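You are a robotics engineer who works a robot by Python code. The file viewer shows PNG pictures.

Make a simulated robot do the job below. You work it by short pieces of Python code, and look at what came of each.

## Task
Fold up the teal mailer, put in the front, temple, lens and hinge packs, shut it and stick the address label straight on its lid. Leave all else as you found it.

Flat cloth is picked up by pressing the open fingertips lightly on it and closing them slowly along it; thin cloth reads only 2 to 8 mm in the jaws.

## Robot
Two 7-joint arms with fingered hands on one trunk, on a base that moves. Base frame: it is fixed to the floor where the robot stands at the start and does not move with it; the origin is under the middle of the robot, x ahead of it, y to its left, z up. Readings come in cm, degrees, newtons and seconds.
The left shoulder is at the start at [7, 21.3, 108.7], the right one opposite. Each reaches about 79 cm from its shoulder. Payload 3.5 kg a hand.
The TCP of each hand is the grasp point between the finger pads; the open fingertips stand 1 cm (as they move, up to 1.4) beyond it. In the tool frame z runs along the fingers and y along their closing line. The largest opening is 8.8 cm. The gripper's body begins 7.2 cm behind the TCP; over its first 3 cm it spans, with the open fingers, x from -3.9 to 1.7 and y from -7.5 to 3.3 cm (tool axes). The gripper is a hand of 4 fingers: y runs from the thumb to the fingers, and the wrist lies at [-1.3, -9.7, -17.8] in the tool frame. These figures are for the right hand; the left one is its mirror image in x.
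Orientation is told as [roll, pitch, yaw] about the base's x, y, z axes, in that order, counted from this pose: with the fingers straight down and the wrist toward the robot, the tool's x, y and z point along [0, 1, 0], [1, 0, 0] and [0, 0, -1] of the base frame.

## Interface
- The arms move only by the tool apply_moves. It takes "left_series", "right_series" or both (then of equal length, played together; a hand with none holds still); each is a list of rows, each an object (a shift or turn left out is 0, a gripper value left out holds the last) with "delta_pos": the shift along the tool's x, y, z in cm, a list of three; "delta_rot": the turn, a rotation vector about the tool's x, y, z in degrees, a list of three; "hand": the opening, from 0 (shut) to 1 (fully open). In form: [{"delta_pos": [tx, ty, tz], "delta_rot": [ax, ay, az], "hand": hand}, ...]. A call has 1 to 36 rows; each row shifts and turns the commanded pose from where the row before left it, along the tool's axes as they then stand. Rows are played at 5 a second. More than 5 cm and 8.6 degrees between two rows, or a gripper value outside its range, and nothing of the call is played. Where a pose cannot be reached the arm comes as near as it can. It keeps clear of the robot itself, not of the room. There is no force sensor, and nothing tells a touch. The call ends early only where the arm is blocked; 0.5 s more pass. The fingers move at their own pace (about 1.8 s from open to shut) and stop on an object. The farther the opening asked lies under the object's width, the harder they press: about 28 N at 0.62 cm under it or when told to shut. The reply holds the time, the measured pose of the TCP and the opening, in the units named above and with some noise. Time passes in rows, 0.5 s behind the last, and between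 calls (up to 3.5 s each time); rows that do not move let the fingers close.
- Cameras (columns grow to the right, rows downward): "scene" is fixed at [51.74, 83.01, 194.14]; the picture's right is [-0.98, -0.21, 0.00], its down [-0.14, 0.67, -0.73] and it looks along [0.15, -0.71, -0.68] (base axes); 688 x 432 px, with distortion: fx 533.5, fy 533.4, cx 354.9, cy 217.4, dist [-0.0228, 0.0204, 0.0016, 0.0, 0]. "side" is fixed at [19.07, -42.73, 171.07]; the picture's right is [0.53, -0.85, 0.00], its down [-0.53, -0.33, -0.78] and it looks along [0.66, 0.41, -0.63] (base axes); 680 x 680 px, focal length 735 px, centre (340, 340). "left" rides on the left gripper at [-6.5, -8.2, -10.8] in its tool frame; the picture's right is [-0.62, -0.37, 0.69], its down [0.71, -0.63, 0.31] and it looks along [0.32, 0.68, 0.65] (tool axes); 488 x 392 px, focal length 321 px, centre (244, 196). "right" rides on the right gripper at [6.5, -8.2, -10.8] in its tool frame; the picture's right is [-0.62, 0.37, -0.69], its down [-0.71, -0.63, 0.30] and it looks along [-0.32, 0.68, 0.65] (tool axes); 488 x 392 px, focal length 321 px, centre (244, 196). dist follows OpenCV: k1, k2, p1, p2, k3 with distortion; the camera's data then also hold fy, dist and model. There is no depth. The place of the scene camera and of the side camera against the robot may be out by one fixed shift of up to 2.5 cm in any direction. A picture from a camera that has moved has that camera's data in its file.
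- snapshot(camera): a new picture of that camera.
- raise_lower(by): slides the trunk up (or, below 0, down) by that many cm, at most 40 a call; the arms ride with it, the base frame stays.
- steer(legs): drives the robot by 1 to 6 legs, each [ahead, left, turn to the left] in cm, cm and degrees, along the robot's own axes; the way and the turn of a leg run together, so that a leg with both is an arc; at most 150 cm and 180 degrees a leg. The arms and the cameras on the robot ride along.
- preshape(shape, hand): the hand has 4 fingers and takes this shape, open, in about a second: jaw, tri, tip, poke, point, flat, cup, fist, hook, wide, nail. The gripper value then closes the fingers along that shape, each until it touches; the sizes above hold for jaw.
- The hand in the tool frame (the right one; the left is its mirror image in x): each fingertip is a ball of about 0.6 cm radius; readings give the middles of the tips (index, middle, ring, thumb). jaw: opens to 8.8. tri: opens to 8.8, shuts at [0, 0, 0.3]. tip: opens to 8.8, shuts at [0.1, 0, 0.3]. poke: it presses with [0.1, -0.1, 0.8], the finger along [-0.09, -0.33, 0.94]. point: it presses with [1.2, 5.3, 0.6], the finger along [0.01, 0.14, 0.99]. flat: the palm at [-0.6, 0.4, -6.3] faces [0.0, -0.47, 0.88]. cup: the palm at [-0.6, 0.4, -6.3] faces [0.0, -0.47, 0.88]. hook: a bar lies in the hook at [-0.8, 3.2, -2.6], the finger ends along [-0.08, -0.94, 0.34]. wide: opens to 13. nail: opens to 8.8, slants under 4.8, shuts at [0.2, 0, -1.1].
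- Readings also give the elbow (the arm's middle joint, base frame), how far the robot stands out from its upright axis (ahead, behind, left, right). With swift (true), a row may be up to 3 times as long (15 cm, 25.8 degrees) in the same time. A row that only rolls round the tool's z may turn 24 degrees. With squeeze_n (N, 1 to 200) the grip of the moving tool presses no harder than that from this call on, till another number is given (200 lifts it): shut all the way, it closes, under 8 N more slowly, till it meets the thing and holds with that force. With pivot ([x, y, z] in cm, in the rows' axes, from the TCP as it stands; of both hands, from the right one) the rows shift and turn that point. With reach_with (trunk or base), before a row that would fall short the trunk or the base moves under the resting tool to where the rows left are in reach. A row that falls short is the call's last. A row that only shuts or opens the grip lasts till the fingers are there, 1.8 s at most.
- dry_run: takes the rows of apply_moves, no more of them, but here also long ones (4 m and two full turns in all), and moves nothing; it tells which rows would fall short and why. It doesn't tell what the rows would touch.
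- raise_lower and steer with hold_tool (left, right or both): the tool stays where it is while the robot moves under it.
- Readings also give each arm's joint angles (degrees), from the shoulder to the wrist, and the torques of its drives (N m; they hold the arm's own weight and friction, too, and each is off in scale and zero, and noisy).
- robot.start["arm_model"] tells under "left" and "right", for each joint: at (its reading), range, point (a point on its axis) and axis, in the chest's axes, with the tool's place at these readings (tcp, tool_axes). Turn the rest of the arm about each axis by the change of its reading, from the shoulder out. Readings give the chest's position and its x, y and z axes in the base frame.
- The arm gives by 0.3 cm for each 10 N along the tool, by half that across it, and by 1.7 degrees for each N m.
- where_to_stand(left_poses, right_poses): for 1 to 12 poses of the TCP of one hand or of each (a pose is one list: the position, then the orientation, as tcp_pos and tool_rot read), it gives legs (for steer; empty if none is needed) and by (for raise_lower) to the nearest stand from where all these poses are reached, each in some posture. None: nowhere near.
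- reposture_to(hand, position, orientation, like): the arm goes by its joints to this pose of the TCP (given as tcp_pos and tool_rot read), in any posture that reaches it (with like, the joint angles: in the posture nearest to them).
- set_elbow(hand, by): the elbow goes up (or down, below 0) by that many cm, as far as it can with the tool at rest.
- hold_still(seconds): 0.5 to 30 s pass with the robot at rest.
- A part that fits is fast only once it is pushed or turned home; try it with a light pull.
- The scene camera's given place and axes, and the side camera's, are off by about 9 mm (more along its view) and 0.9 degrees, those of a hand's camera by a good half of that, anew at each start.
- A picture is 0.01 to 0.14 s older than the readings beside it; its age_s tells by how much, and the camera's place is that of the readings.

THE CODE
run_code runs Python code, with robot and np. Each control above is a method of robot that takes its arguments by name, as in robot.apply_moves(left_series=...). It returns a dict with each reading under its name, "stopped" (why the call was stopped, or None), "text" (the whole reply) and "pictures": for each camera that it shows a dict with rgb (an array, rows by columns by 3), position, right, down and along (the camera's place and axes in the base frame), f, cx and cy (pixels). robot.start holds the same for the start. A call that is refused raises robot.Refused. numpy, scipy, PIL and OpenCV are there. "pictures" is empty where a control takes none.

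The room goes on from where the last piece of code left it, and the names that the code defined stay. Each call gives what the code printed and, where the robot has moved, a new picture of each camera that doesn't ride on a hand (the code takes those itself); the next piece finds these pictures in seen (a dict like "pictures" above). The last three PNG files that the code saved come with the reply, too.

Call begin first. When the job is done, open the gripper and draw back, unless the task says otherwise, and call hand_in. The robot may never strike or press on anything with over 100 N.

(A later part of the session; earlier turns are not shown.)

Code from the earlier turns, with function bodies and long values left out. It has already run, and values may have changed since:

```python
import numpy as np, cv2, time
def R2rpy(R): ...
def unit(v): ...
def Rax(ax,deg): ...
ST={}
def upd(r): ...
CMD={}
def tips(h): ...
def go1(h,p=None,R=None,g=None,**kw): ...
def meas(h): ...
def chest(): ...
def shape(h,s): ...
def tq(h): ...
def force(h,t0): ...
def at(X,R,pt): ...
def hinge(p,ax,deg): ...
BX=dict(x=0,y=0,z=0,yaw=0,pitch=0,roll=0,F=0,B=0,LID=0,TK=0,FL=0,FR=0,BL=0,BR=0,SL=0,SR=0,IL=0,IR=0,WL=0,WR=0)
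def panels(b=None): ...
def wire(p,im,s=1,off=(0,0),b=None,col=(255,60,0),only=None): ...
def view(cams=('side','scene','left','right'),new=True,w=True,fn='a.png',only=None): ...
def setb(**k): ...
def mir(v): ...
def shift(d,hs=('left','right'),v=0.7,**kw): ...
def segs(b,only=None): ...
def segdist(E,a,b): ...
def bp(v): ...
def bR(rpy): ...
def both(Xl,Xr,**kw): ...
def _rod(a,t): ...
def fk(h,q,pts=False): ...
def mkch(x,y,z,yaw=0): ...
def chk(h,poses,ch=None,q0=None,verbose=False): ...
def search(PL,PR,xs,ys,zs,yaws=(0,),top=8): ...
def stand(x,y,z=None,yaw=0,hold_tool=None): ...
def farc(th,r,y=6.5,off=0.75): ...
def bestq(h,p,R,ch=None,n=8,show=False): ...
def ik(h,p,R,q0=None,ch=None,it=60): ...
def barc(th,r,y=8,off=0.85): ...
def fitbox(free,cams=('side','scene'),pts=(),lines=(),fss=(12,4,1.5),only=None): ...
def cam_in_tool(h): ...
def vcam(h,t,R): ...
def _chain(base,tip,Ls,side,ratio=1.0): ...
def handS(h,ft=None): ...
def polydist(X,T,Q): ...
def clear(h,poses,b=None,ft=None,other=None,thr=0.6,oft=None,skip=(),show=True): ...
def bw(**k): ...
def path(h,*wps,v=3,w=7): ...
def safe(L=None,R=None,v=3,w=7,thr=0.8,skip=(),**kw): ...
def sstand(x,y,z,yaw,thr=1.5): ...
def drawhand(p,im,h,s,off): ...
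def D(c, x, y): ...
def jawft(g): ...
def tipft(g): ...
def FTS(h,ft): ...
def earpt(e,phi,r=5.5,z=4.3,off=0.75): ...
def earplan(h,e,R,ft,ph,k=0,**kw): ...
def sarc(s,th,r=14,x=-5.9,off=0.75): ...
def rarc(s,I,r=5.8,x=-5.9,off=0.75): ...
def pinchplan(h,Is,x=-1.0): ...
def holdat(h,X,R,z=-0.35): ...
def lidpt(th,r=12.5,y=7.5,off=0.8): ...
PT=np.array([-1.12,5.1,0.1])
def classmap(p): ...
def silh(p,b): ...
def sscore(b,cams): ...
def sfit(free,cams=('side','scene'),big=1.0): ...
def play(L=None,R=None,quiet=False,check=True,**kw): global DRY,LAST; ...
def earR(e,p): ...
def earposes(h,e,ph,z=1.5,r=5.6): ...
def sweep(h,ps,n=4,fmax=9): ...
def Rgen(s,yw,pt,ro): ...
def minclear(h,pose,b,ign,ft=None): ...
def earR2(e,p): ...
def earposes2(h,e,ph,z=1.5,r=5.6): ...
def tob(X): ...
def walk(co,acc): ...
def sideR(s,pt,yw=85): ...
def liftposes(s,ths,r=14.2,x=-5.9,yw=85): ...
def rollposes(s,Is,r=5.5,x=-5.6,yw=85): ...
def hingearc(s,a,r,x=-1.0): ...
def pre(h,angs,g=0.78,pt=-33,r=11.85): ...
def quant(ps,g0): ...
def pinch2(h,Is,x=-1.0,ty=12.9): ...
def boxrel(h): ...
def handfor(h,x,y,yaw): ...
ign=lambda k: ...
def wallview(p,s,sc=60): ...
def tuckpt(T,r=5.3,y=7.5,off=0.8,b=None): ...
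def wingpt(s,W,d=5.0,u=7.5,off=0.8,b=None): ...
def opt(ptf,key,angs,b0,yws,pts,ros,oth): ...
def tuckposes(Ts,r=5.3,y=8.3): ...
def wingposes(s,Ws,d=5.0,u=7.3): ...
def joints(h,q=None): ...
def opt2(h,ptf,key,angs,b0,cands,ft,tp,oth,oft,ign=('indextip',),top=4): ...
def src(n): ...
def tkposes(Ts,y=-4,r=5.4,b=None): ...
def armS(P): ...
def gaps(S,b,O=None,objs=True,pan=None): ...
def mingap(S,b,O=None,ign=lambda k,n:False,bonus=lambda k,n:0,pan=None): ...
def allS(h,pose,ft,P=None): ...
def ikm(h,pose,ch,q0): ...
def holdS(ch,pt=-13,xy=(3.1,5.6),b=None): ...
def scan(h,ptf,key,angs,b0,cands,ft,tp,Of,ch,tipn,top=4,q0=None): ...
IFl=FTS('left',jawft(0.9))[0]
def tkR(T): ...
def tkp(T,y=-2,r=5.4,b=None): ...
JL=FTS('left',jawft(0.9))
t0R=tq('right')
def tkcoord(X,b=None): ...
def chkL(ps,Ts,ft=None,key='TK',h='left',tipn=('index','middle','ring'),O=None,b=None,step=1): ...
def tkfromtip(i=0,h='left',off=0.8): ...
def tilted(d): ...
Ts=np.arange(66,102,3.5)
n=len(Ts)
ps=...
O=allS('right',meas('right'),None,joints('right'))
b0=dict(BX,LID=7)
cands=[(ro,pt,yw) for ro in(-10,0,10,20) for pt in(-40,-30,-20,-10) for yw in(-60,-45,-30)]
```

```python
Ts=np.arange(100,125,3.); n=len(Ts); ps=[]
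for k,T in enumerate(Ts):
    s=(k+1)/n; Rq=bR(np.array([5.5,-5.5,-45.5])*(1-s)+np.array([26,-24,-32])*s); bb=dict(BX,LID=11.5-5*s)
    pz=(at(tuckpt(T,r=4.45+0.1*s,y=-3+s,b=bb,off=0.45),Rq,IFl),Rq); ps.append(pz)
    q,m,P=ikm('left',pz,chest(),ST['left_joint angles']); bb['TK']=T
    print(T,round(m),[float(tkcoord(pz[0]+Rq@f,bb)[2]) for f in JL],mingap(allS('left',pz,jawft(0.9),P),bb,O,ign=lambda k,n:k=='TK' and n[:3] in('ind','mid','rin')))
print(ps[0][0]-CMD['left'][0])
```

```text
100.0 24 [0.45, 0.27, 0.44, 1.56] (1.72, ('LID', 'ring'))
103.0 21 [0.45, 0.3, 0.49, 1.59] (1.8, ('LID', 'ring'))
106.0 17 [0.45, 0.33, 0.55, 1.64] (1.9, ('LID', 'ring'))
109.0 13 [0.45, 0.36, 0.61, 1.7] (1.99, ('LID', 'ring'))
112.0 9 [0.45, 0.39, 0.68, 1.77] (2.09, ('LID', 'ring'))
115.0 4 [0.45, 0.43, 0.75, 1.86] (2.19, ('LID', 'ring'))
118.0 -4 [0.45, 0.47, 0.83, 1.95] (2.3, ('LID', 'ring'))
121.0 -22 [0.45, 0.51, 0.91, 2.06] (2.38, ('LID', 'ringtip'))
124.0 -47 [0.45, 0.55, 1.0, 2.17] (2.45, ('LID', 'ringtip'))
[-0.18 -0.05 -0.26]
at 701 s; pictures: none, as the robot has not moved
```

```python
bb=dict(BX,LID=6.5,TK=124); res=[]
for y in (-2,1):
 for ro in (15,22,30,38):
  for pt in (-45,-30,-15,0):
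   for yw in (-75,-60,-45,-30):
    Rq=bR((ro,pt,yw)); pz=(at(tuckpt(124,r=4.6,y=y,b=bb,off=0.45),Rq,IFl),Rq)
    o=[float(tkcoord(pz[0]+Rq@f,bb)[2]) for f in JL]
    if o[1]<0.25 or o[2]<0.35 or o[3]<0: continue
    q,m,P=ikm('left',pz,chest(),ST['left_joint angles'])
    if m>10: res.append((round(m),y,ro,pt,yw,o,q.round(0),mingap(allS('left',pz,jawft(0.9),P),bb,O,ign=lambda k,n:k=='TK' and n[:3] in('ind','mid','rin'))))
res.sort(key=lambda t:-t[0])
for x in res[:12]: print(x)
print(ST['left_joint angles'])
```

```text
(28, -2, 38, -15, -75, [0.45, 0.42, 0.74, 0.2], array([ 98.,  18.,  65., 116.,  27.,  58., -87.]), (-0.03, ('TK', 'thumbtip')))
(28, -2, 38, 0, -75, [0.45, 0.41, 0.71, 2.08], array([111.,   5.,  64., 110.,  51.,  38., -65.]), (1.25, ('LID', 'ringtip')))
(28, 1, 38, 0, -75, [0.45, 0.41, 0.71, 2.08], array([113.,  10.,  61., 116.,  49.,  40., -65.]), (1.25, ('LID', 'ringtip')))
(26, -2, 30, -15, -60, [0.45, 0.33, 0.56, 1.49], array([106.,   3.,  64., 112.,  58.,  53., -38.]), (1.48, ('LID', 'ringtip')))
(26, 1, 30, -15, -60, [0.45, 0.33, 0.56, 1.49], array([108.,   7.,  61., 118.,  56.,  55., -37.]), (1.48, ('LID', 'ringtip')))
(23, 1, 30, 0, -60, [0.45, 0.3, 0.47, 3.41], array([119.,  -0.,  59., 111.,  56.,  29., -38.]), (1.27, ('LID', 'ringtip')))
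(23, 1, 38, -15, -75, [0.45, 0.42, 0.74, 0.2], array([101.,  23.,  60., 121.,  20.,  58., -91.]), (0.42, ('TK', 'thumbtip')))
(19, -2, 30, 0, -60, [0.45, 0.3, 0.47, 3.41], array([117.,  -4.,  61., 105.,  58.,  28., -39.]), (1.27, ('LID', 'ringtip')))
(17, 1, 22, 0, -45, [0.45, 0.25, 0.35, 4.56], array([122.,  -6.,  58., 107.,  59.,  20., -18.]), (1.26, ('LID', 'ring')))
(16, 1, 22, -15, -45, [0.45, 0.29, 0.46, 2.61], array([117.,  -7.,  56., 115.,  65.,  43.,  -3.]), (1.71, ('LID', 'ring')))
(15, 1, 38, -15, -60, [0.45, 0.52, 0.94, 1.56], array([113.,  -8.,  54., 116.,  69.,  54., -15.]), (1.71, ('LID', 'ringtip')))
(15, 1, 38, 0, -60, [0.45, 0.48, 0.84, 3.47], array([120.,  -8.,  57., 111.,  63.,  32., -31.]), (1.46, ('LID', 'ringtip')))
[116.0, 5.1, 65.7, 110.3, 51.1, 25.4, -21.6]
at 701 s; pictures: none, as the robot has not moved
```

```python
Ts=np.arange(100,125,3.); n=len(Ts); ps=[]
for k,T in enumerate(Ts):
    s=(k+1)/n; Rq=bR(np.array([5.5,-5.5,-45.5])*(1-s)+np.array([33,-12,-62])*s); bb=dict(BX,LID=11.5-5*s)
    pz=(at(tuckpt(T,r=4.45+0.1*s,y=-3+s,b=bb,off=0.45),Rq,IFl),Rq); ps.append(pz)
sweep('left',ps,n=3)
setb(TK=118,LID=8)
view(); sfit(['x','y','yaw','LID'],cams=('side','left','scene')); setb(TK=tkfromtip(off=0.65)); print(BX['TK'],[tkcoord(x) for x in tips('left')]); view(new=False); print(force('right',t0R))
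```

```text
3 err [-0.25 -0.14  0.29] 0.9 F [-1.02  3.05  0.13] | 6 err [-0.19 -0.11  0.41] 0.8 F [ 0.97 -1.18 -1.93] | 9 err [-0.27 -0.18  0.09] 0.6 F [ 3.2  -3.15 -4.37] | 
{'x': -7.04, 'y': 3.43, 'yaw': 8.22, 'LID': 3.95}
122.0575115789745 [array([ 5.34, -2.25,  0.65]), array([ 3.99, -1.6 ,  0.72]), array([ 2.93, -0.99,  1.15]), array([9.4 , 5.87, 1.53])]
[-1.03  2.04 25.76]
at 705 s; pictures: scene, side, a.png
```

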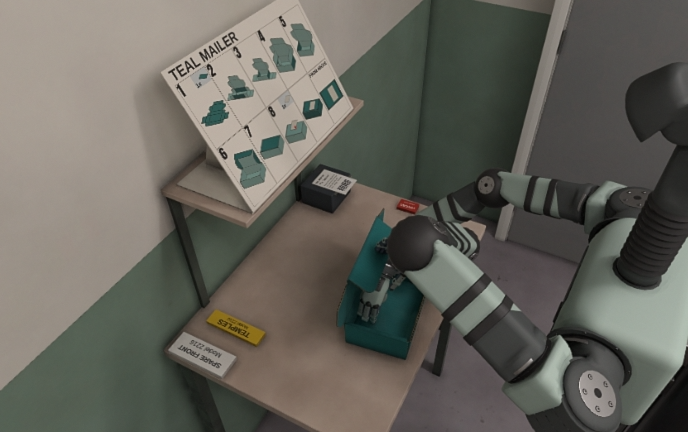

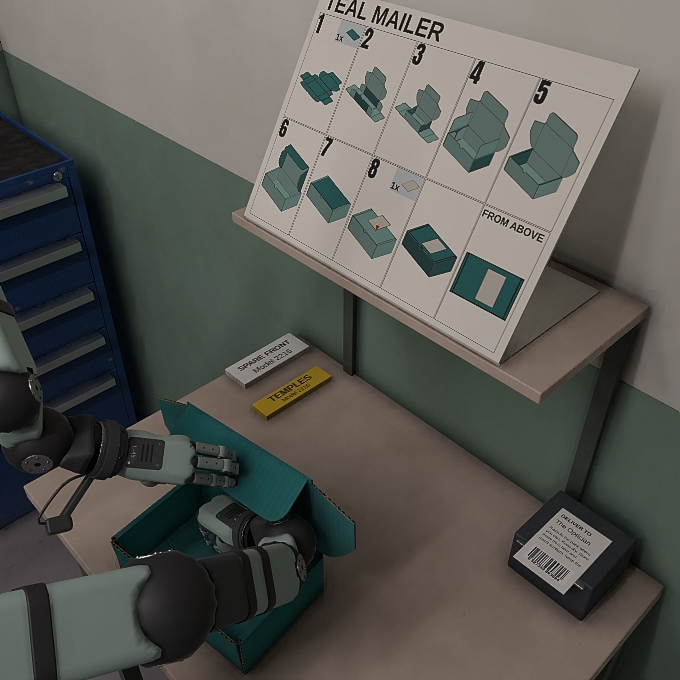

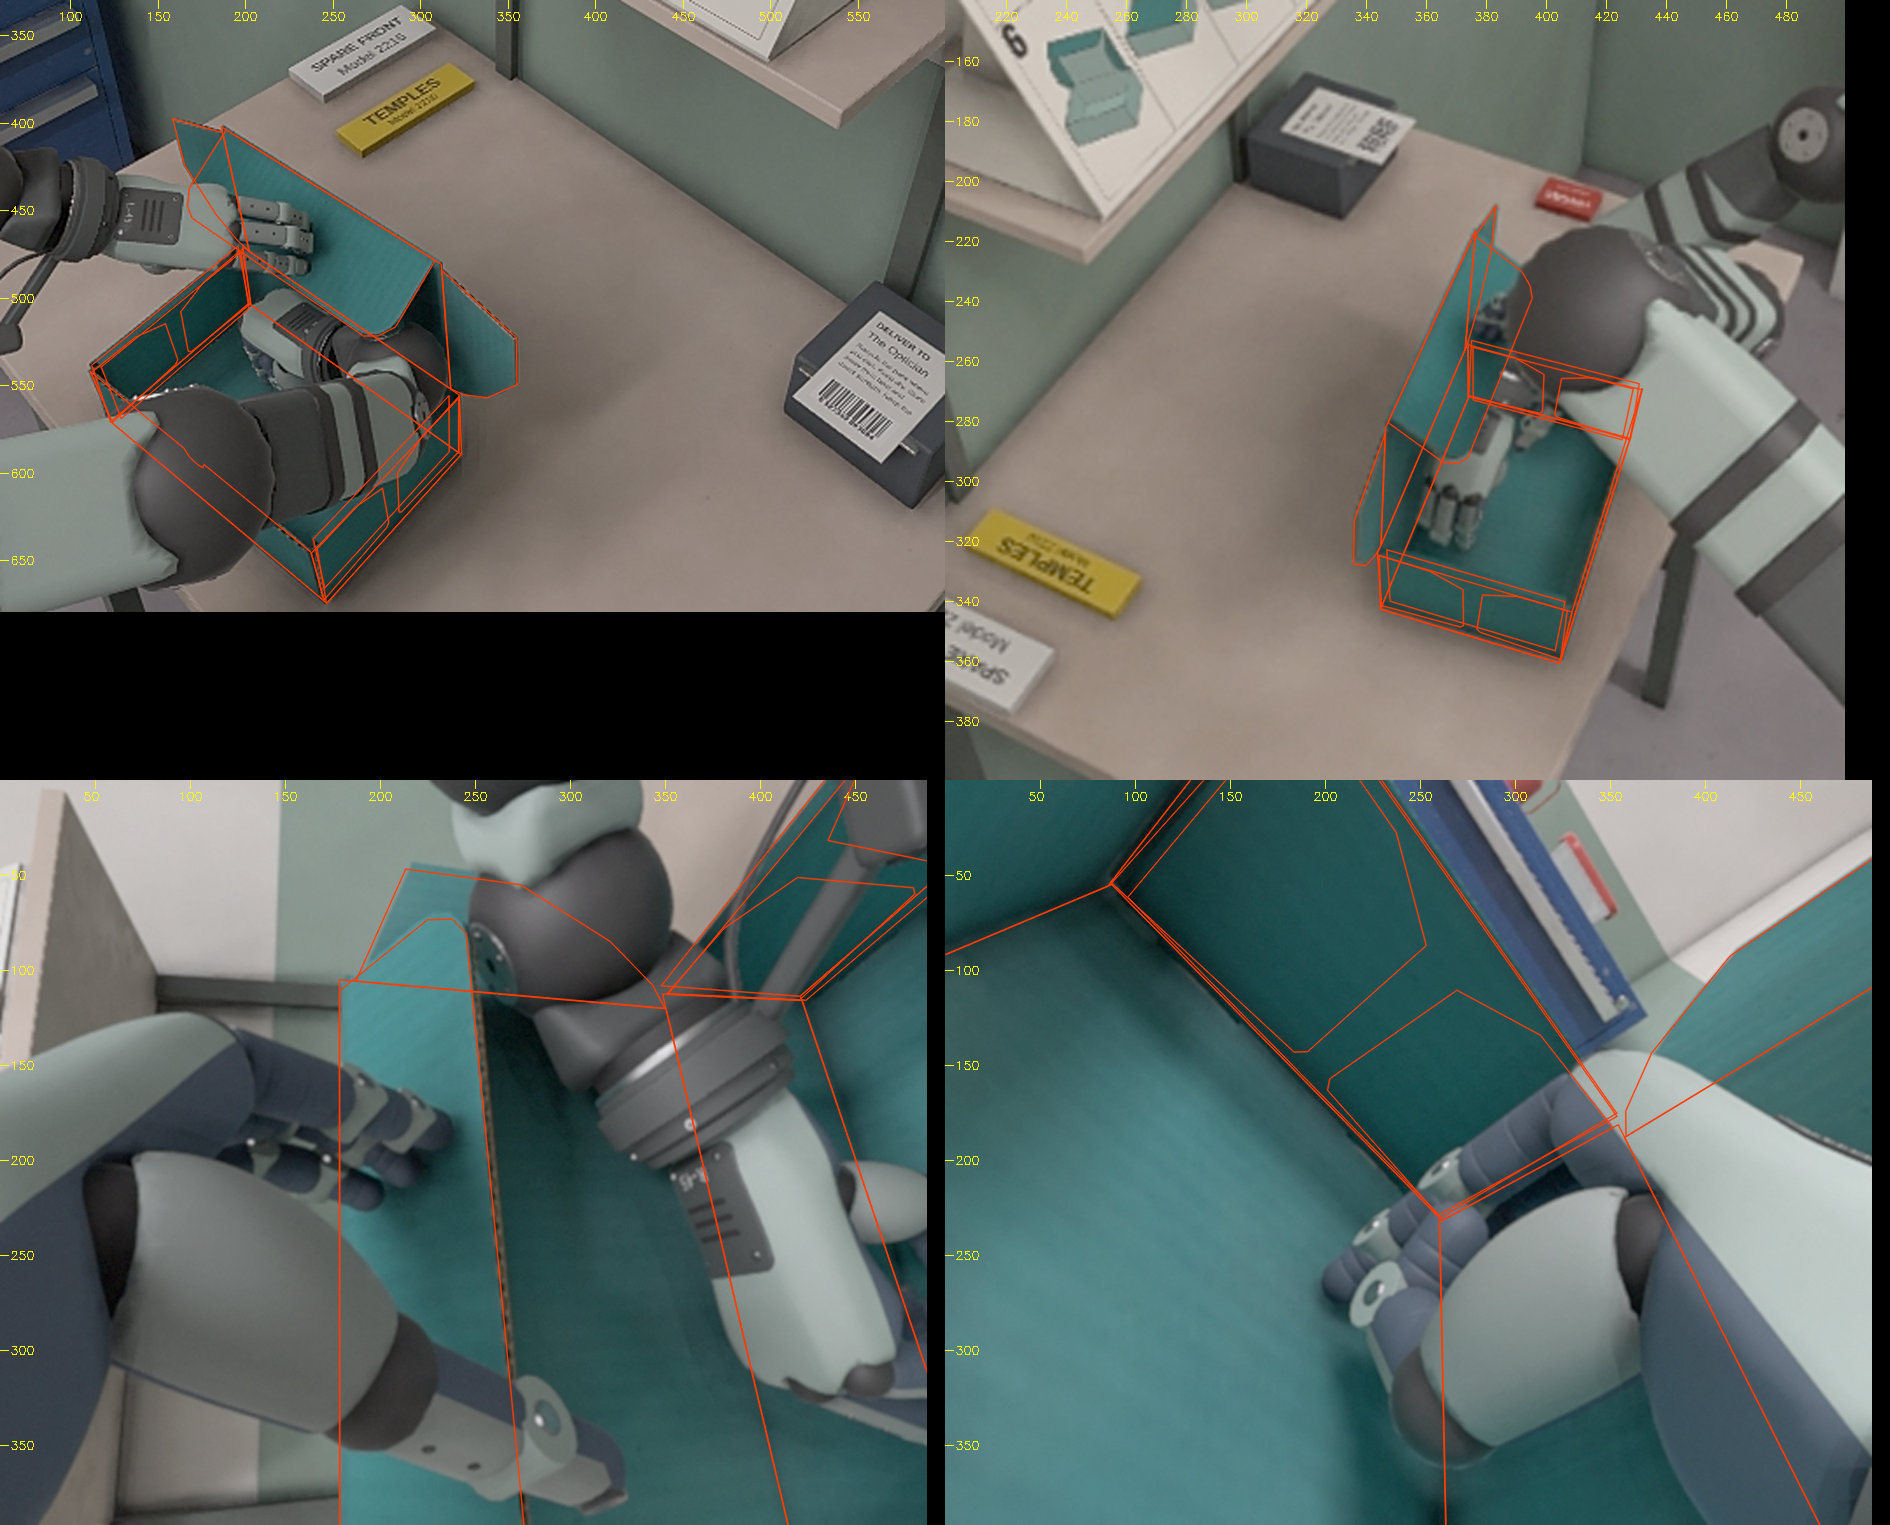

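```python
Ts=np.arange(118,55,-7.); n=len(Ts); ps=[]
for k,T in enumerate(Ts):
    s=min(1,(k+1)/7); Rq=bR(np.array([33,-12,-62])*(1-s)+np.array([0,-5,-55])*s); bb=dict(BX,LID=4-2*s)
    ps.append((at(tuckpt(T,r=5.2,y=-2+1*s,b=bb,off=0.65),Rq,IFl),Rq))
play(L=ps)
p,Rr=CMD['left']; go1('left',p+[-1,3,4],Rr,v=2)
setb(TK=78,LID=2)
view(); sfit(['x','y','yaw','LID','TK'],cams=('side','left','scene')); view(new=False)
```

```text
L pos [-6.63  6.49 24.44] rpy [  0.   -4.9 -46.7] err [-0.23 -0.13 -0.18] 0.1deg w 8.03 q [120.  18.  62. 109.  36.  10. -40.]
L pos [-7.6   9.61 28.59] rpy [ -0.1  -5.1 -46.9] err [-0.21 -0.01 -0.03] 0.2deg w 8.04 q [126.  25.  65. 114.  40.   6. -40.]
{'x': -7.1, 'y': 3.37, 'yaw': 8.22, 'LID': 1.4, 'TK': 82.2}
at 709 s; pictures: scene, side, a.png
```

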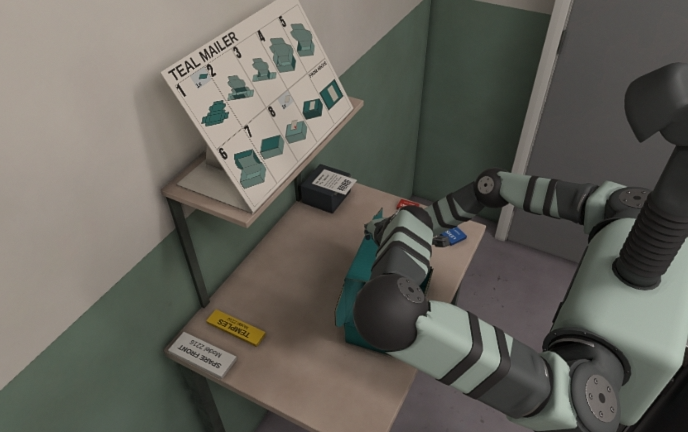

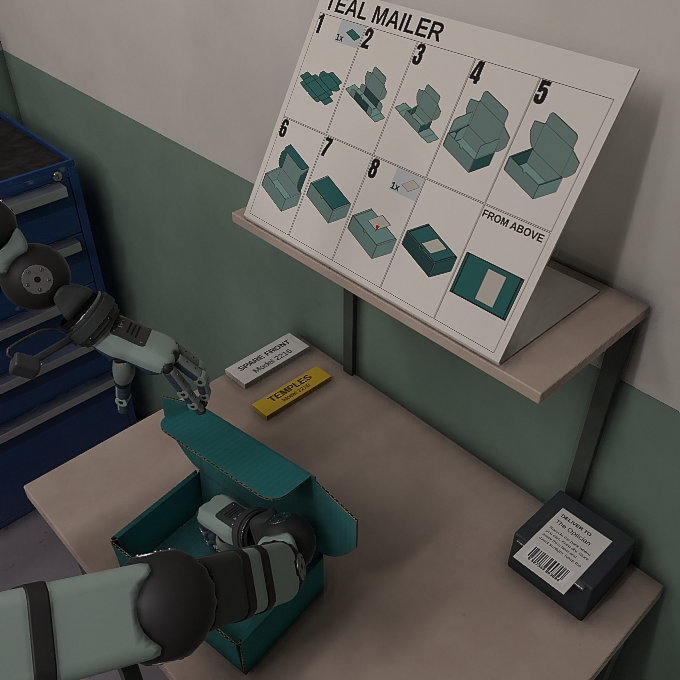

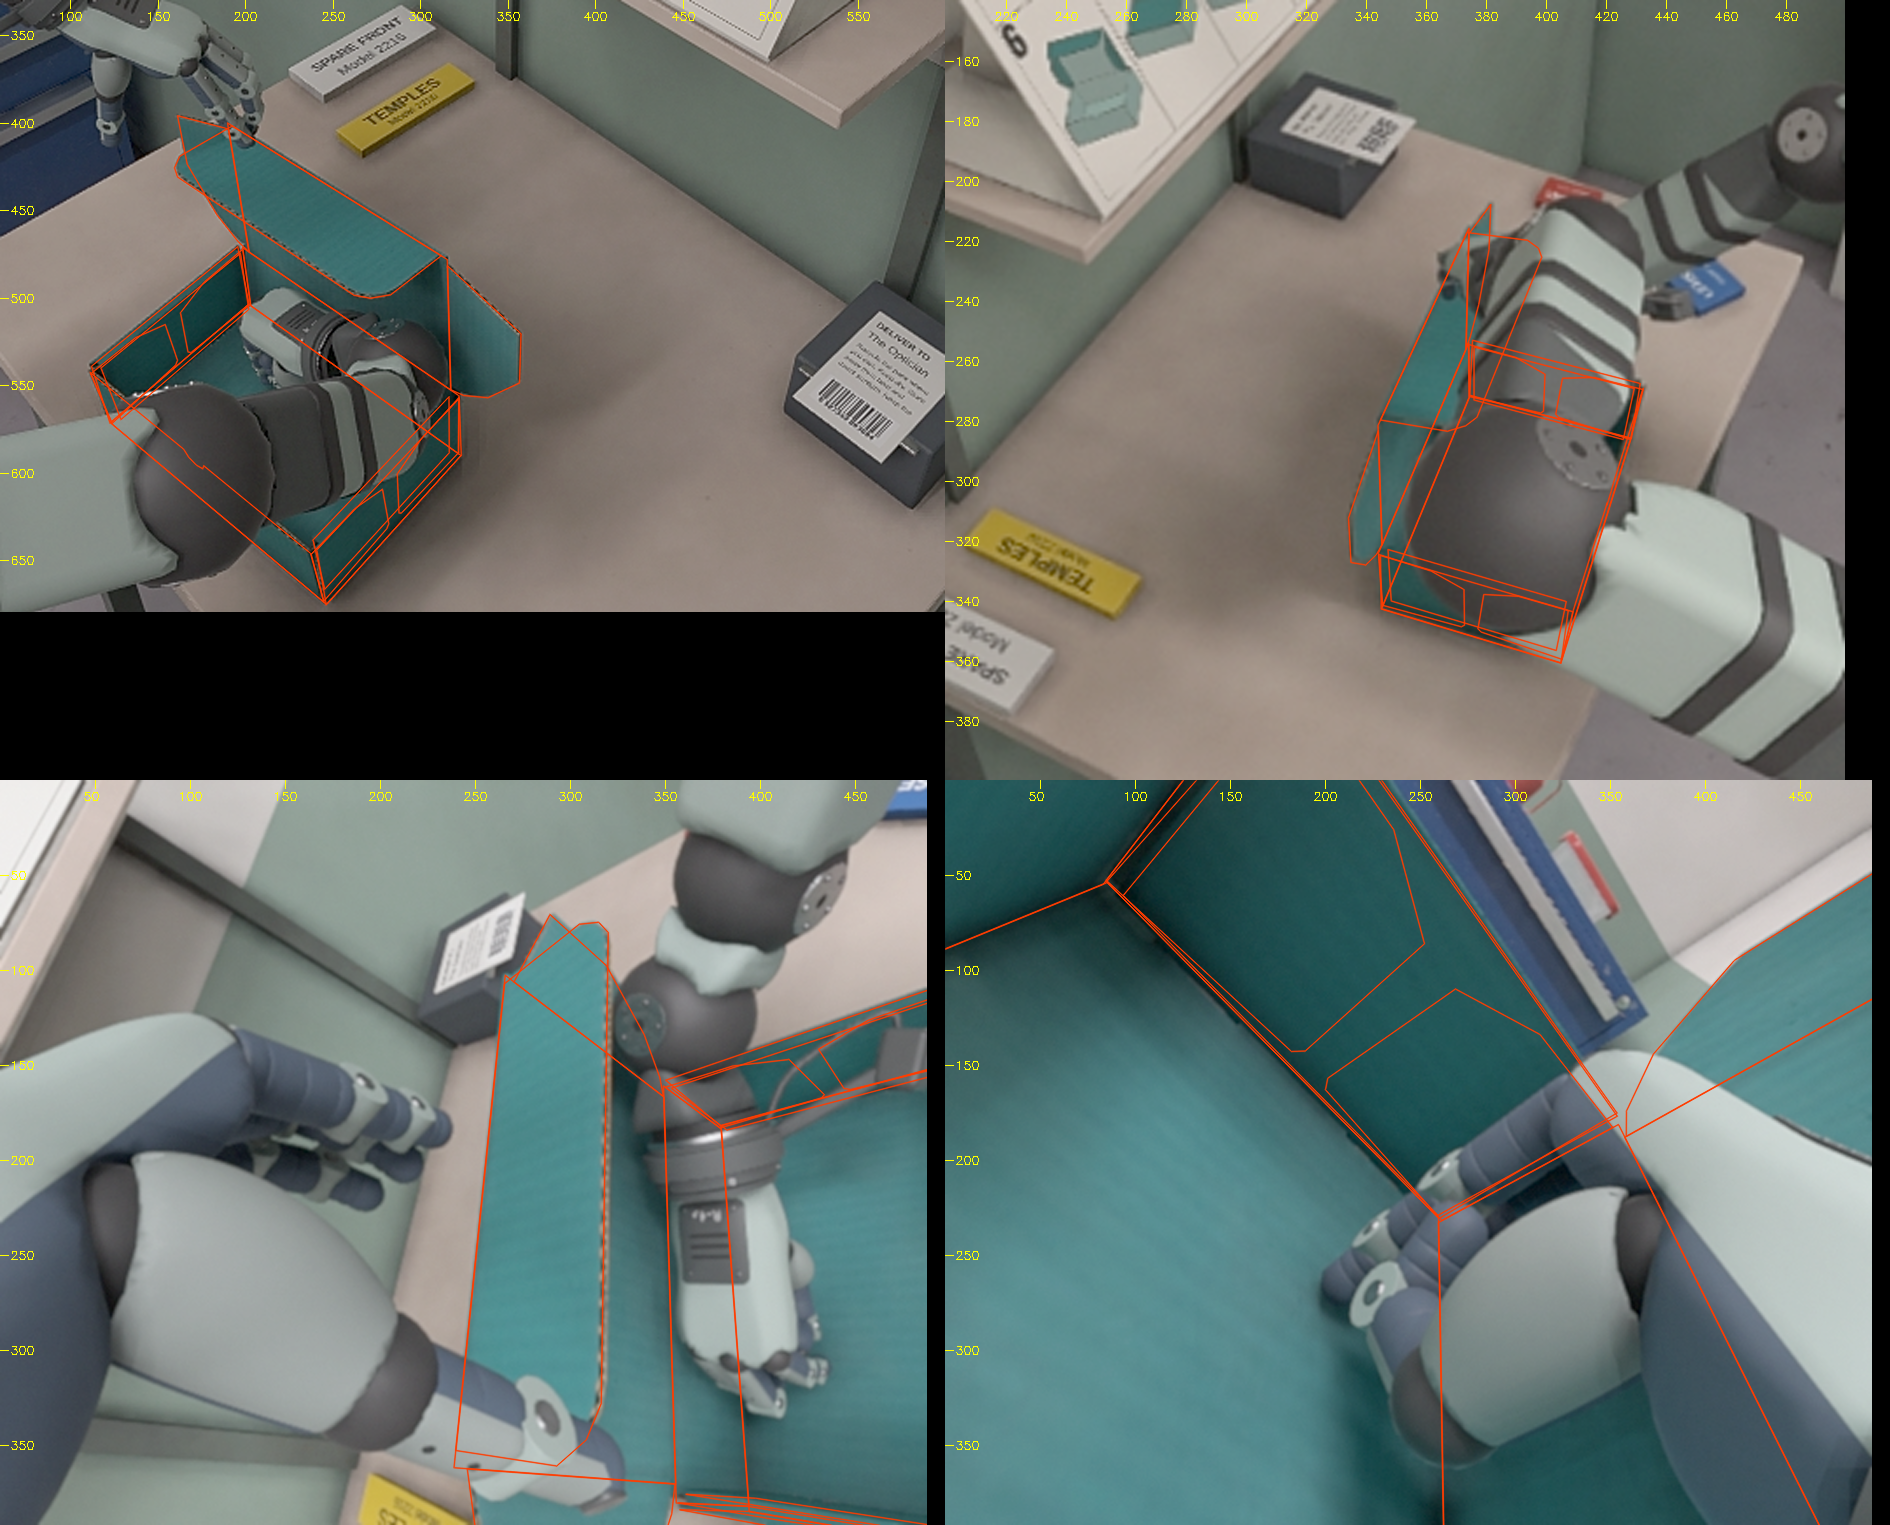

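```python
setb(z=-0.05,pitch=0,roll=0,TK=81); sfit(['x','y','yaw','LID','TK'],cams=('side','left','scene'))
Ws=[-15,0,25,50,75,100,120,135]
for u,d in ((7.3,5.0),(6.0,4.7)):
    ps=wingposes(1,Ws,d=d,u=u); print(u,d)
    chkL(ps,[max(w,0) for w in Ws],'point',key='WL',tipn=('index',))
O=allS('right',meas('right'),None,joints('right'))
for W in (90,120,135):
    N,out=gaps(O,dict(BX,WL=W)); print(W,round(out['WL'].min(),2),N[out['WL'].argmin()],end='; ')
```

```text
{'x': -7.04, 'y': 3.52, 'yaw': 8.29, 'LID': 1.85, 'TK': 81.6}
7.3 5.0
0 m 41 (1.78, ('WL', 'thumbtip')) oth (9, None)
0 m 45 (1.29, ('WL', 'index')) oth (9, None)
25 m 55 (1.56, ('WL', 'index')) oth (9, None)
50 m 62 (1.72, ('WL', 'index')) oth (9, None)
75 m 54 (1.78, ('WL', 'index')) oth (8.72, ('other', 'indextip'))
100 m 46 (1.83, ('WL', 'index')) oth (7.05, ('other', 'indextip'))
120 m 43 (1.87, ('WL', 'index')) oth (5.8, ('other', 'indextip'))
135 m 37 (1.9, ('WL', 'index')) oth (5.13, ('other', 'indextip'))
6.0 4.7
0 m 37 (1.61, ('WL', 'thumbtip')) oth (9, None)
0 m 43 (1.23, ('WL', 'thumbtip')) oth (9, None)
25 m 54 (1.56, ('WL', 'index')) oth (9, None)
50 m 62 (1.72, ('WL', 'index')) oth (9, None)
75 m 57 (1.78, ('WL', 'index')) oth (7.89, ('other', 'indextip'))
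100 m 49 (1.83, ('WL', 'index')) oth (6.29, ('other', 'indextip'))
120 m 44 (1.87, ('WL', 'index')) oth (5.03, ('other', 'indextip'))
135 m 37 (1.9, ('WL', 'index')) oth (4.27, ('other', 'indextip'))
90 4.98 middle; 120 3.4 middle; 135 2.81 ring;
at 709 s; pictures: none, as the robot has not moved
```

```python
shape('left','point')
p,Rr=CMD['left']; e=wingposes(1,[-22],d=4.9,u=6.2)[0]
wps=[(p+[1,10,2],Rr),(e[0]+[0,5,12],e[1]),(e[0]+[0.5,4,0],e[1]),e]
ps=path('left',*wps); print(chk('left',[x[:2] for x in ps[::2]]))
safe(L=wps,thr=0.9)
Ws=np.arange(-16,47,5.5)
sweep('left',wingposes(1,Ws,d=4.8,u=6.2),n=4)
setb(WL=38,LID=6); view(); sfit(['x','y','yaw','LID','WL'],cams=('side','left','scene')); view(new=False)
```

```text
26.72436529629421
L pos [ 0.48 22.98  9.07] rpy [-27.3 -48.4 -66.2] err [-0.24 -0.15 -0.15] 0.4deg w 8.07 q [ 55.  29.  87.  34. -28. -78. -81.]
4 err [-0.03  0.01 -0.  ] 0.4 F [-0.38  0.7   1.99] | 8 err [-0.03  0.02 -0.22] 0.2 F [1.65 1.19 2.28] | 12 err [-0.13  0.43 -0.11] 0.2 F [4.03 2.24 0.03] | 
{'x': -7.07, 'y': 3.39, 'yaw': 7.84, 'LID': 10.05, 'WL': 33.55}
at 719 s; pictures: scene, side, a.png
```

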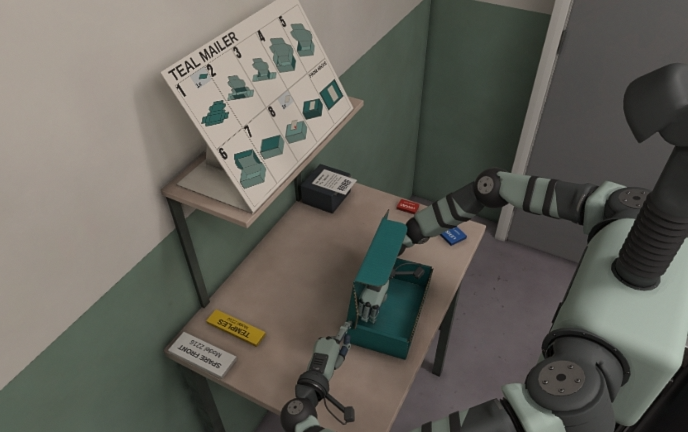

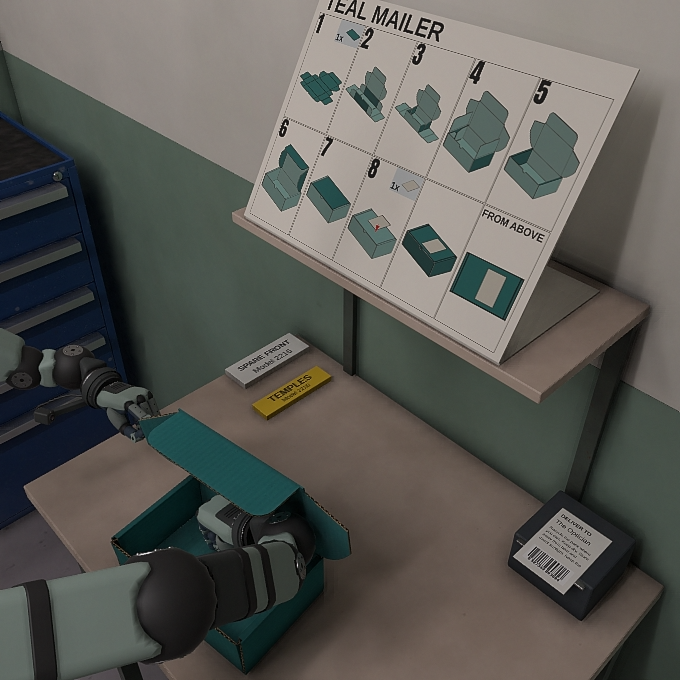

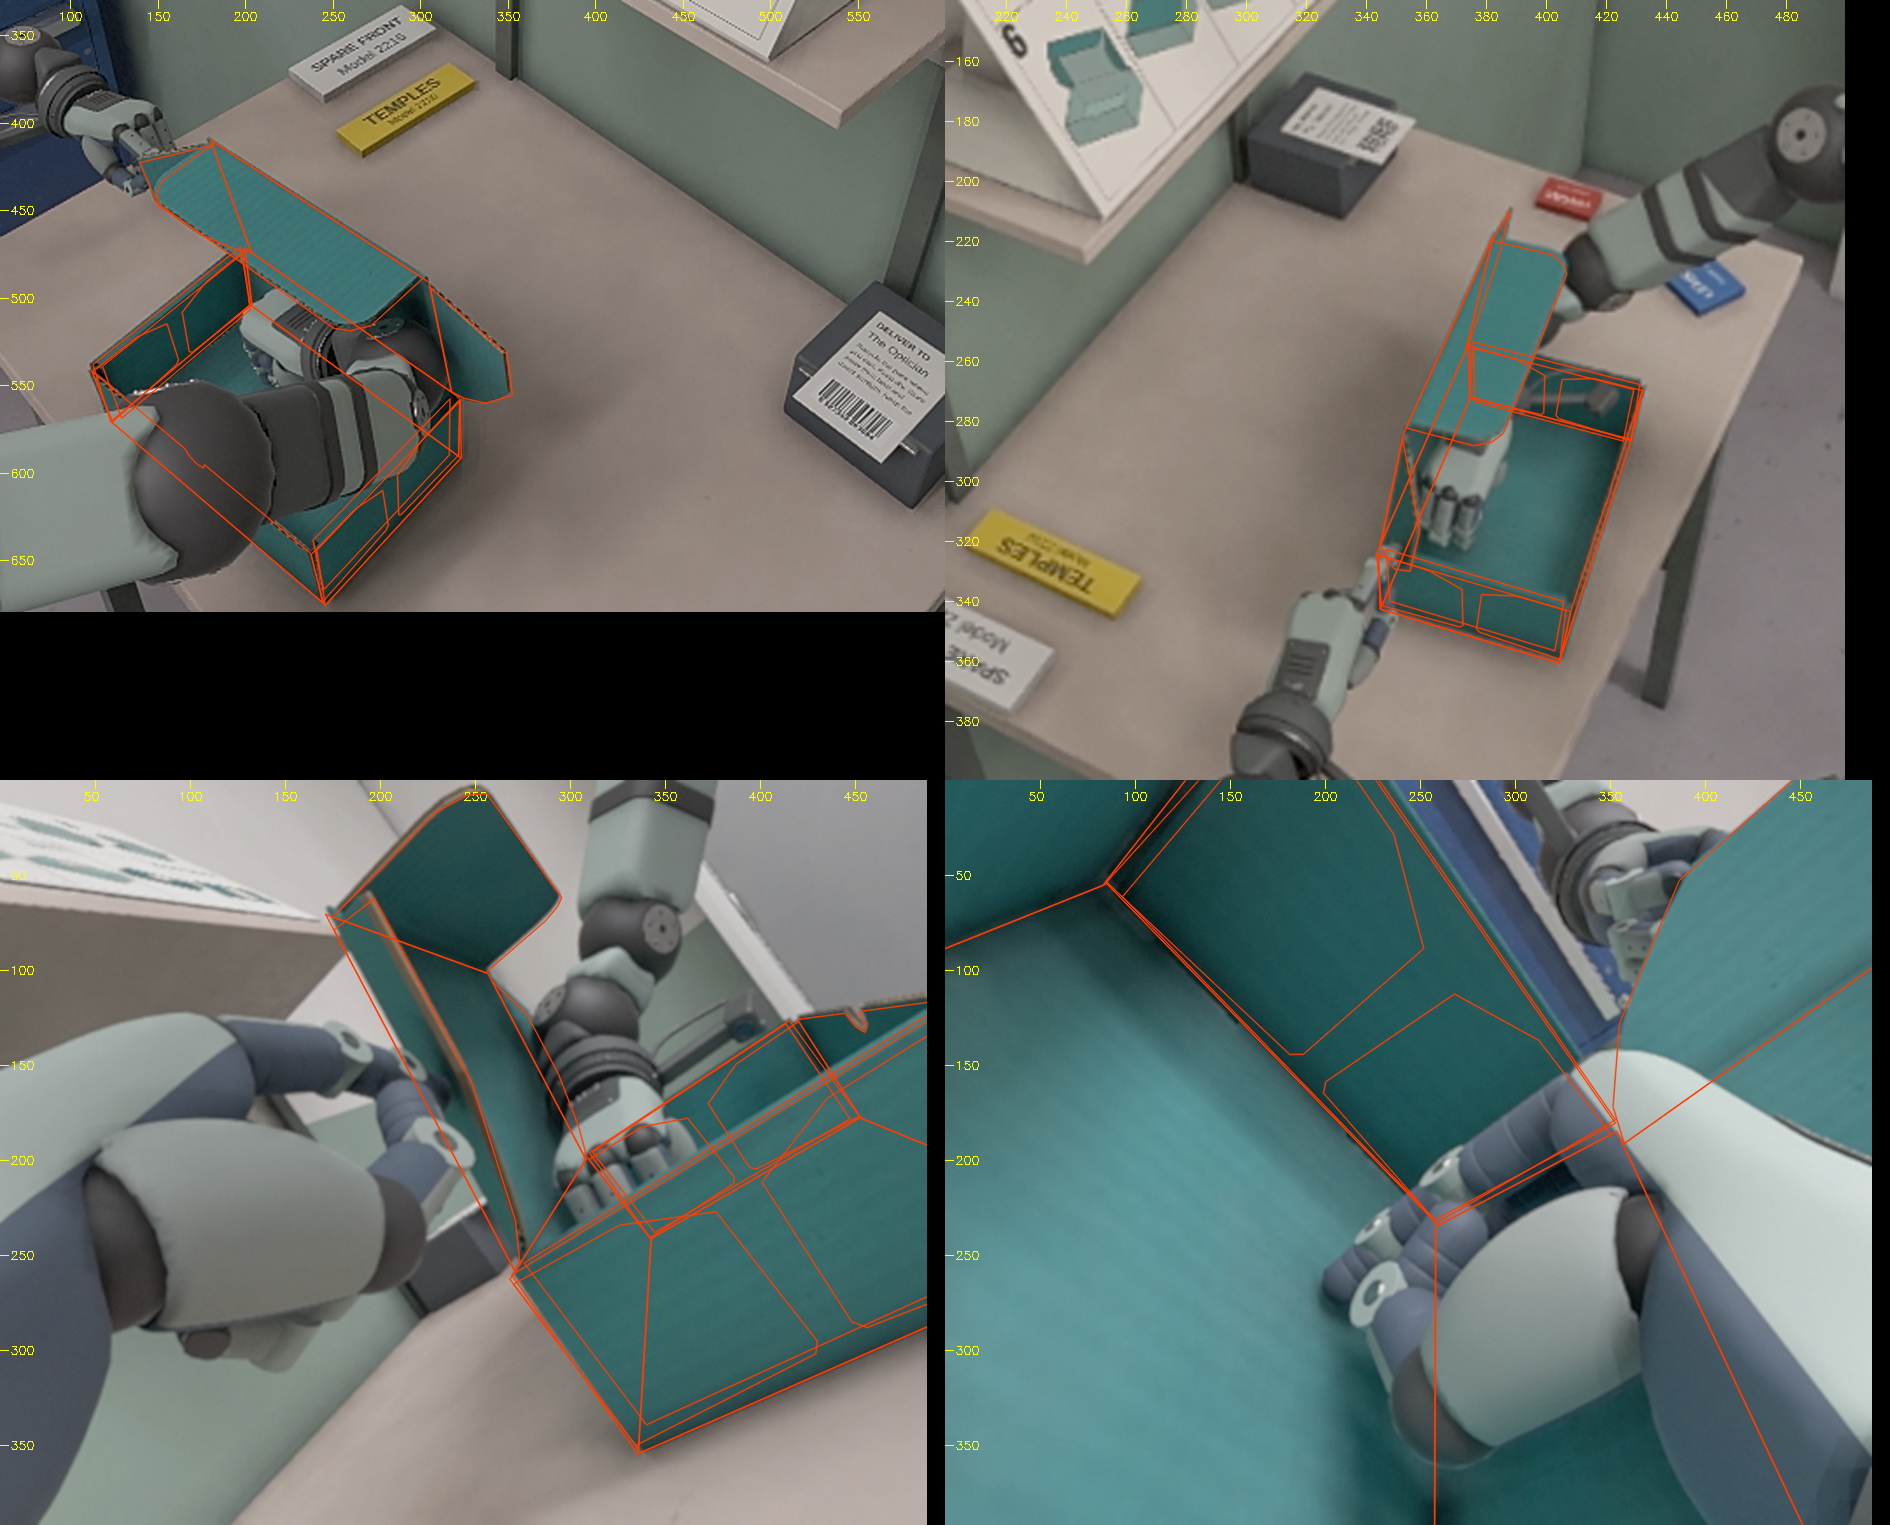

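```python
def wcoord(X,s,b=None):
    b=b or BX; Q=panels(b)['WL' if s>0 else 'WR'][1]
    eu=unit(Q[5]-Q[0]); ed=unit((Q[3]-Q[0])-((Q[3]-Q[0])@eu)*eu); n=np.cross(ed,eu)*s
    return np.round([(X-Q[0])@eu,(X-Q[0])@ed,(X-Q[0])@n],2)
def wingP(s,Ws,Ls,d=4.8,u=6.2,off=0.6,dW=0):
    out=[]
    for W,L in zip(Ws,Ls):
        Rq=Rgen(s,np.interp(W+dW,[0,45,90,135],[95,90,75,55]),-50,np.interp(W+dW,[0,45,90,135],[18,12,0,-10]))
        out.append((at(wingpt(s,W,d=d,u=u,off=off,b=dict(BX,LID=L)),Rq,PT*[s,1,1]),Rq))
    return out
print(wcoord(tips('left')[0],1), wcoord(CMD['left'][0]+CMD['left'][1]@PT,1))
Ws=np.arange(39,92,4.5)
ps=wingP(1,Ws,np.interp(Ws,[34,55,90],[10,10,5]),d=4.6,u=6.4,off=0.55,dW=5)
print(ps[0][0]-CMD['left'][0])
sweep('left',ps,n=4)
setb(WL=86,LID=5); view(); sfit(['x','y','yaw','LID','WL'],cams=('side','left','scene')); view(new=False); print(wcoord(tips('left')[0],1))
```

```text
[6.6  4.92 0.85] [6.54 4.53 0.67]
[-0.44 -0.29 -0.21]
4 err [-0.05  0.08 -0.05] 0.2 F [0.05 1.7  0.18] | 8 err [-0.2   0.25 -0.14] 0.5 F [-1.51  1.36  1.88] | 12 err [-0.19  0.15  0.01] 0.5 F [1.35 0.53 0.93] | 
{'x': -7.04, 'y': 3.39, 'yaw': 8.06, 'LID': 7.05, 'WL': 87.7}
[6.75 4.57 0.67]
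at 723 s; pictures: scene, side, a.png
```

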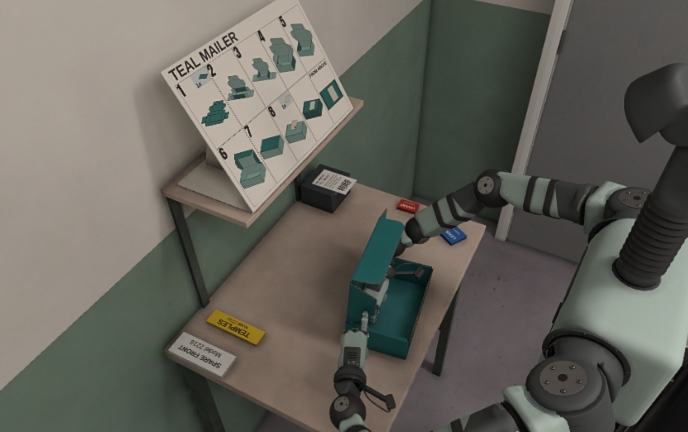

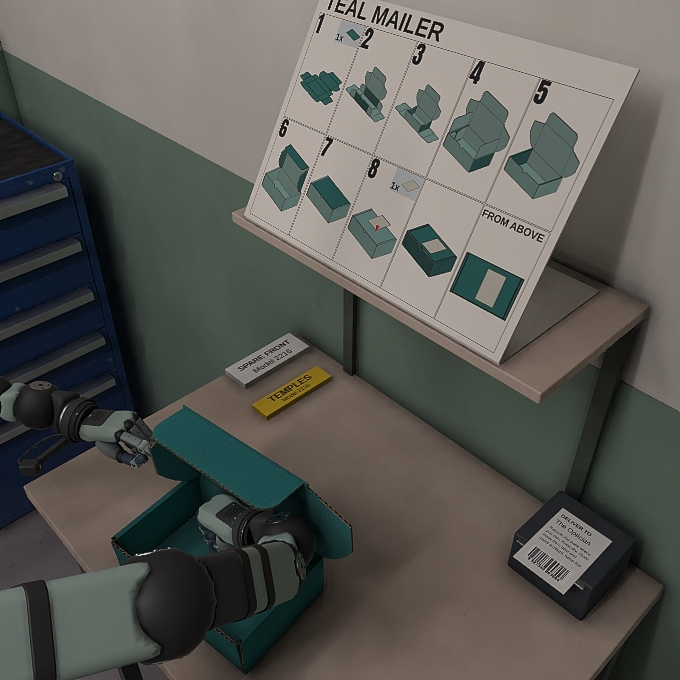

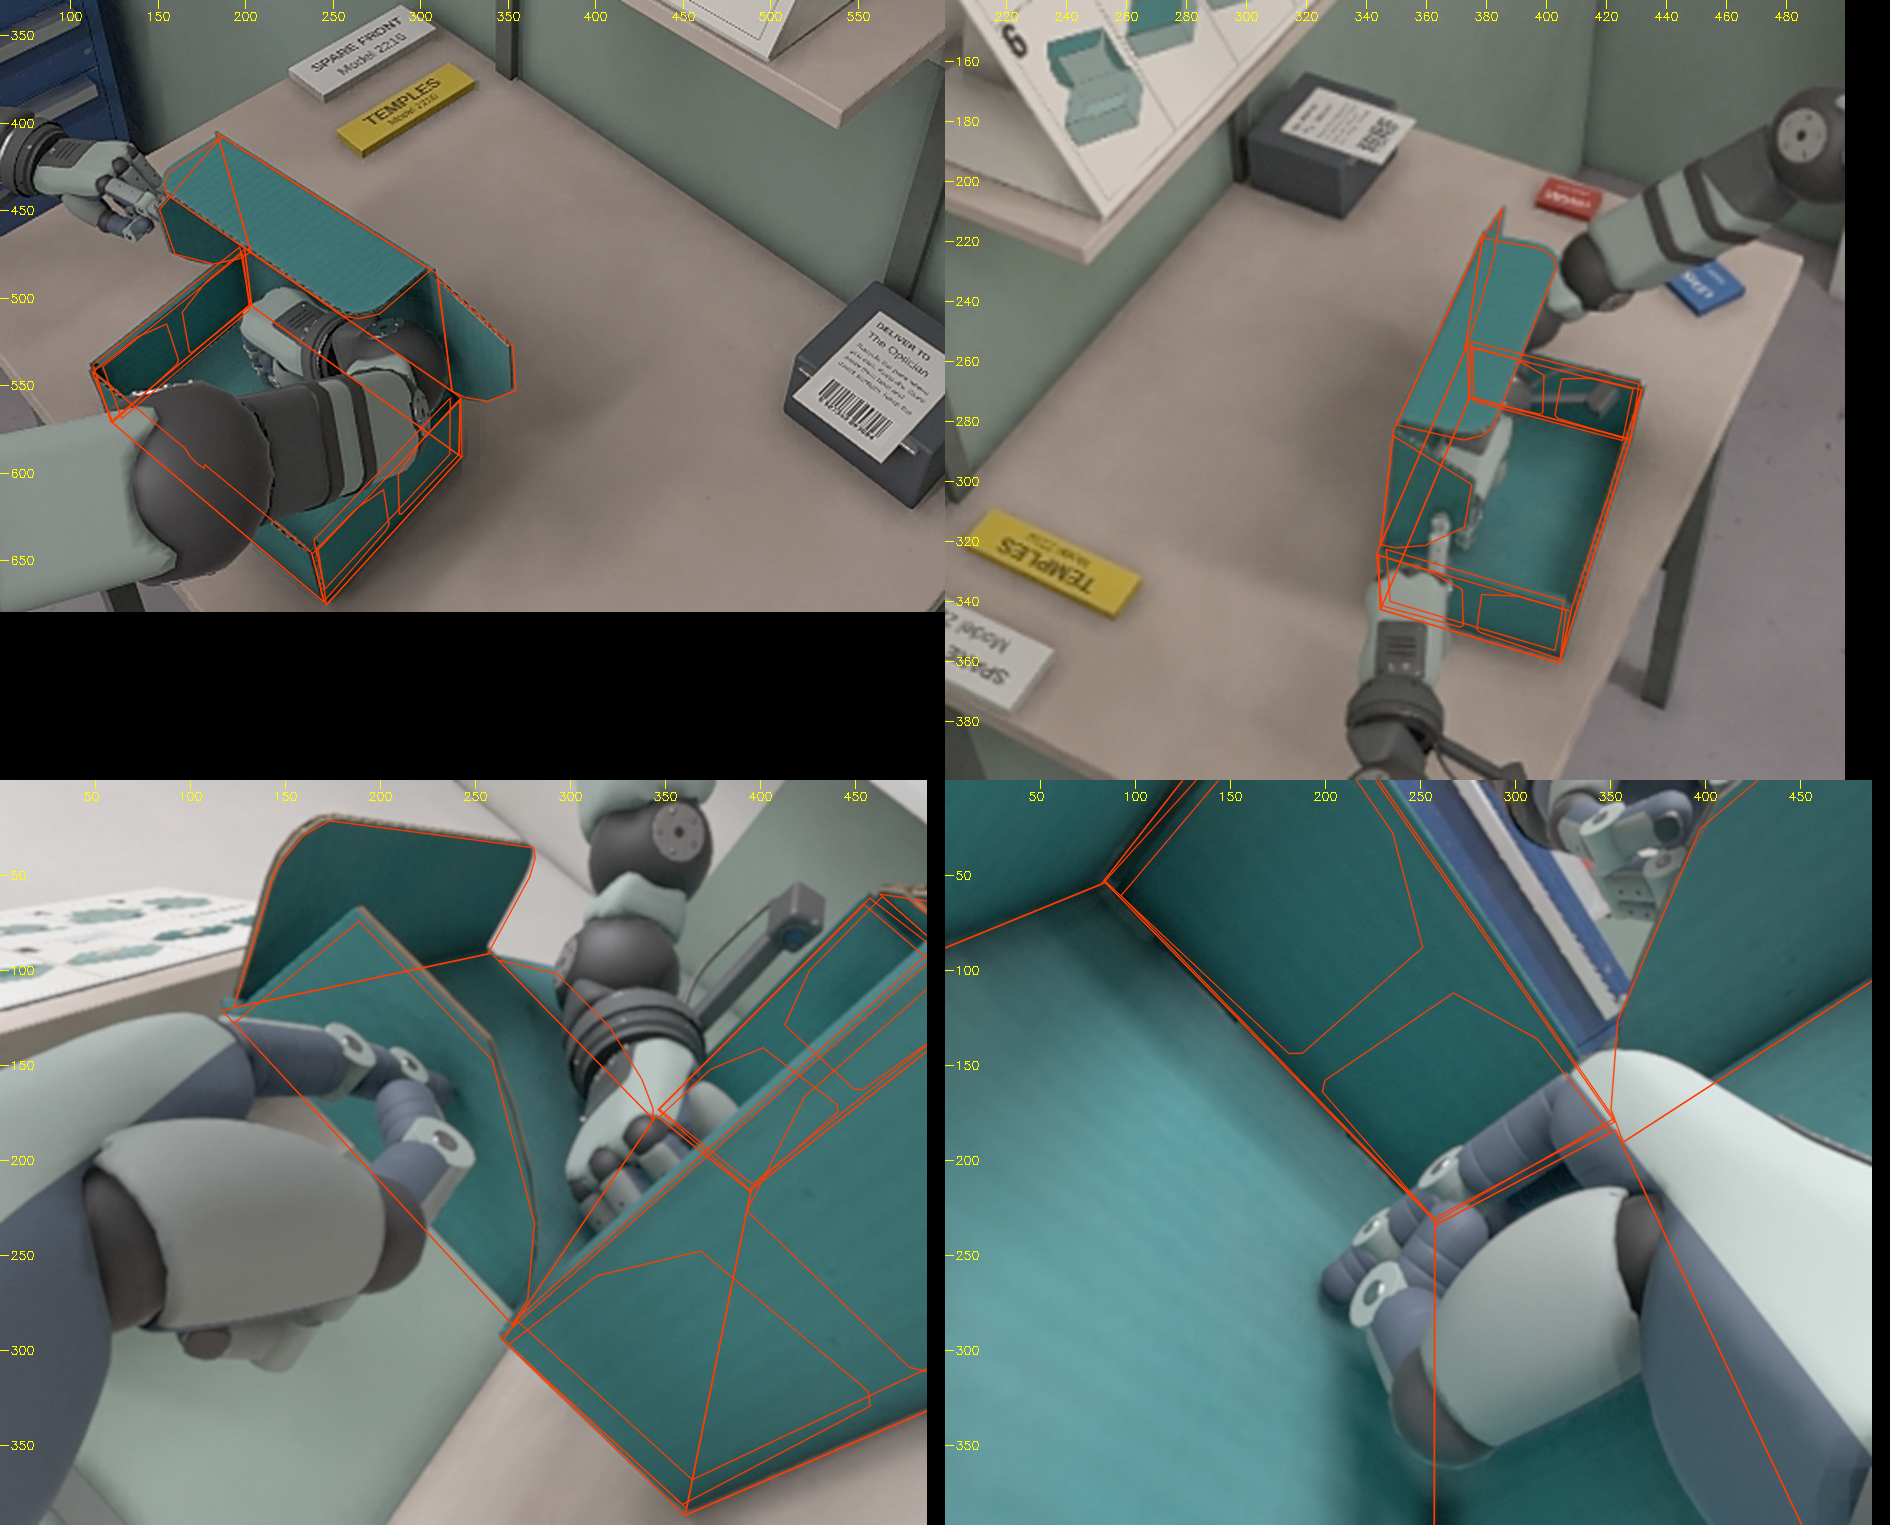

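```python
Ws=np.arange(93,129,4.5)
ps=wingP(1,Ws,np.interp(Ws,[88,128],[7,-2]),d=4.35,u=6.6,off=0.5,dW=3)
sweep('left',ps,n=4)
setb(WL=123,LID=-2); view(); sfit(['x','y','yaw','LID','WL'],cams=('side','left','scene')); view(new=False); print(wcoord(tips('left')[0],1))
```

```text
4 err [-0.19  0.22 -0.01] 0.1 F [ 1.86 -2.12 -3.03] | 8 err [-0.13  0.21  0.02] 0.4 F [ 3.55 -1.33 -3.03] | 
{'x': -7.04, 'y': 3.39, 'yaw': 7.91, 'LID': -1.35, 'WL': 124.9}
[6.79 4.27 0.89]
at 725 s; pictures: scene, side, a.png
```

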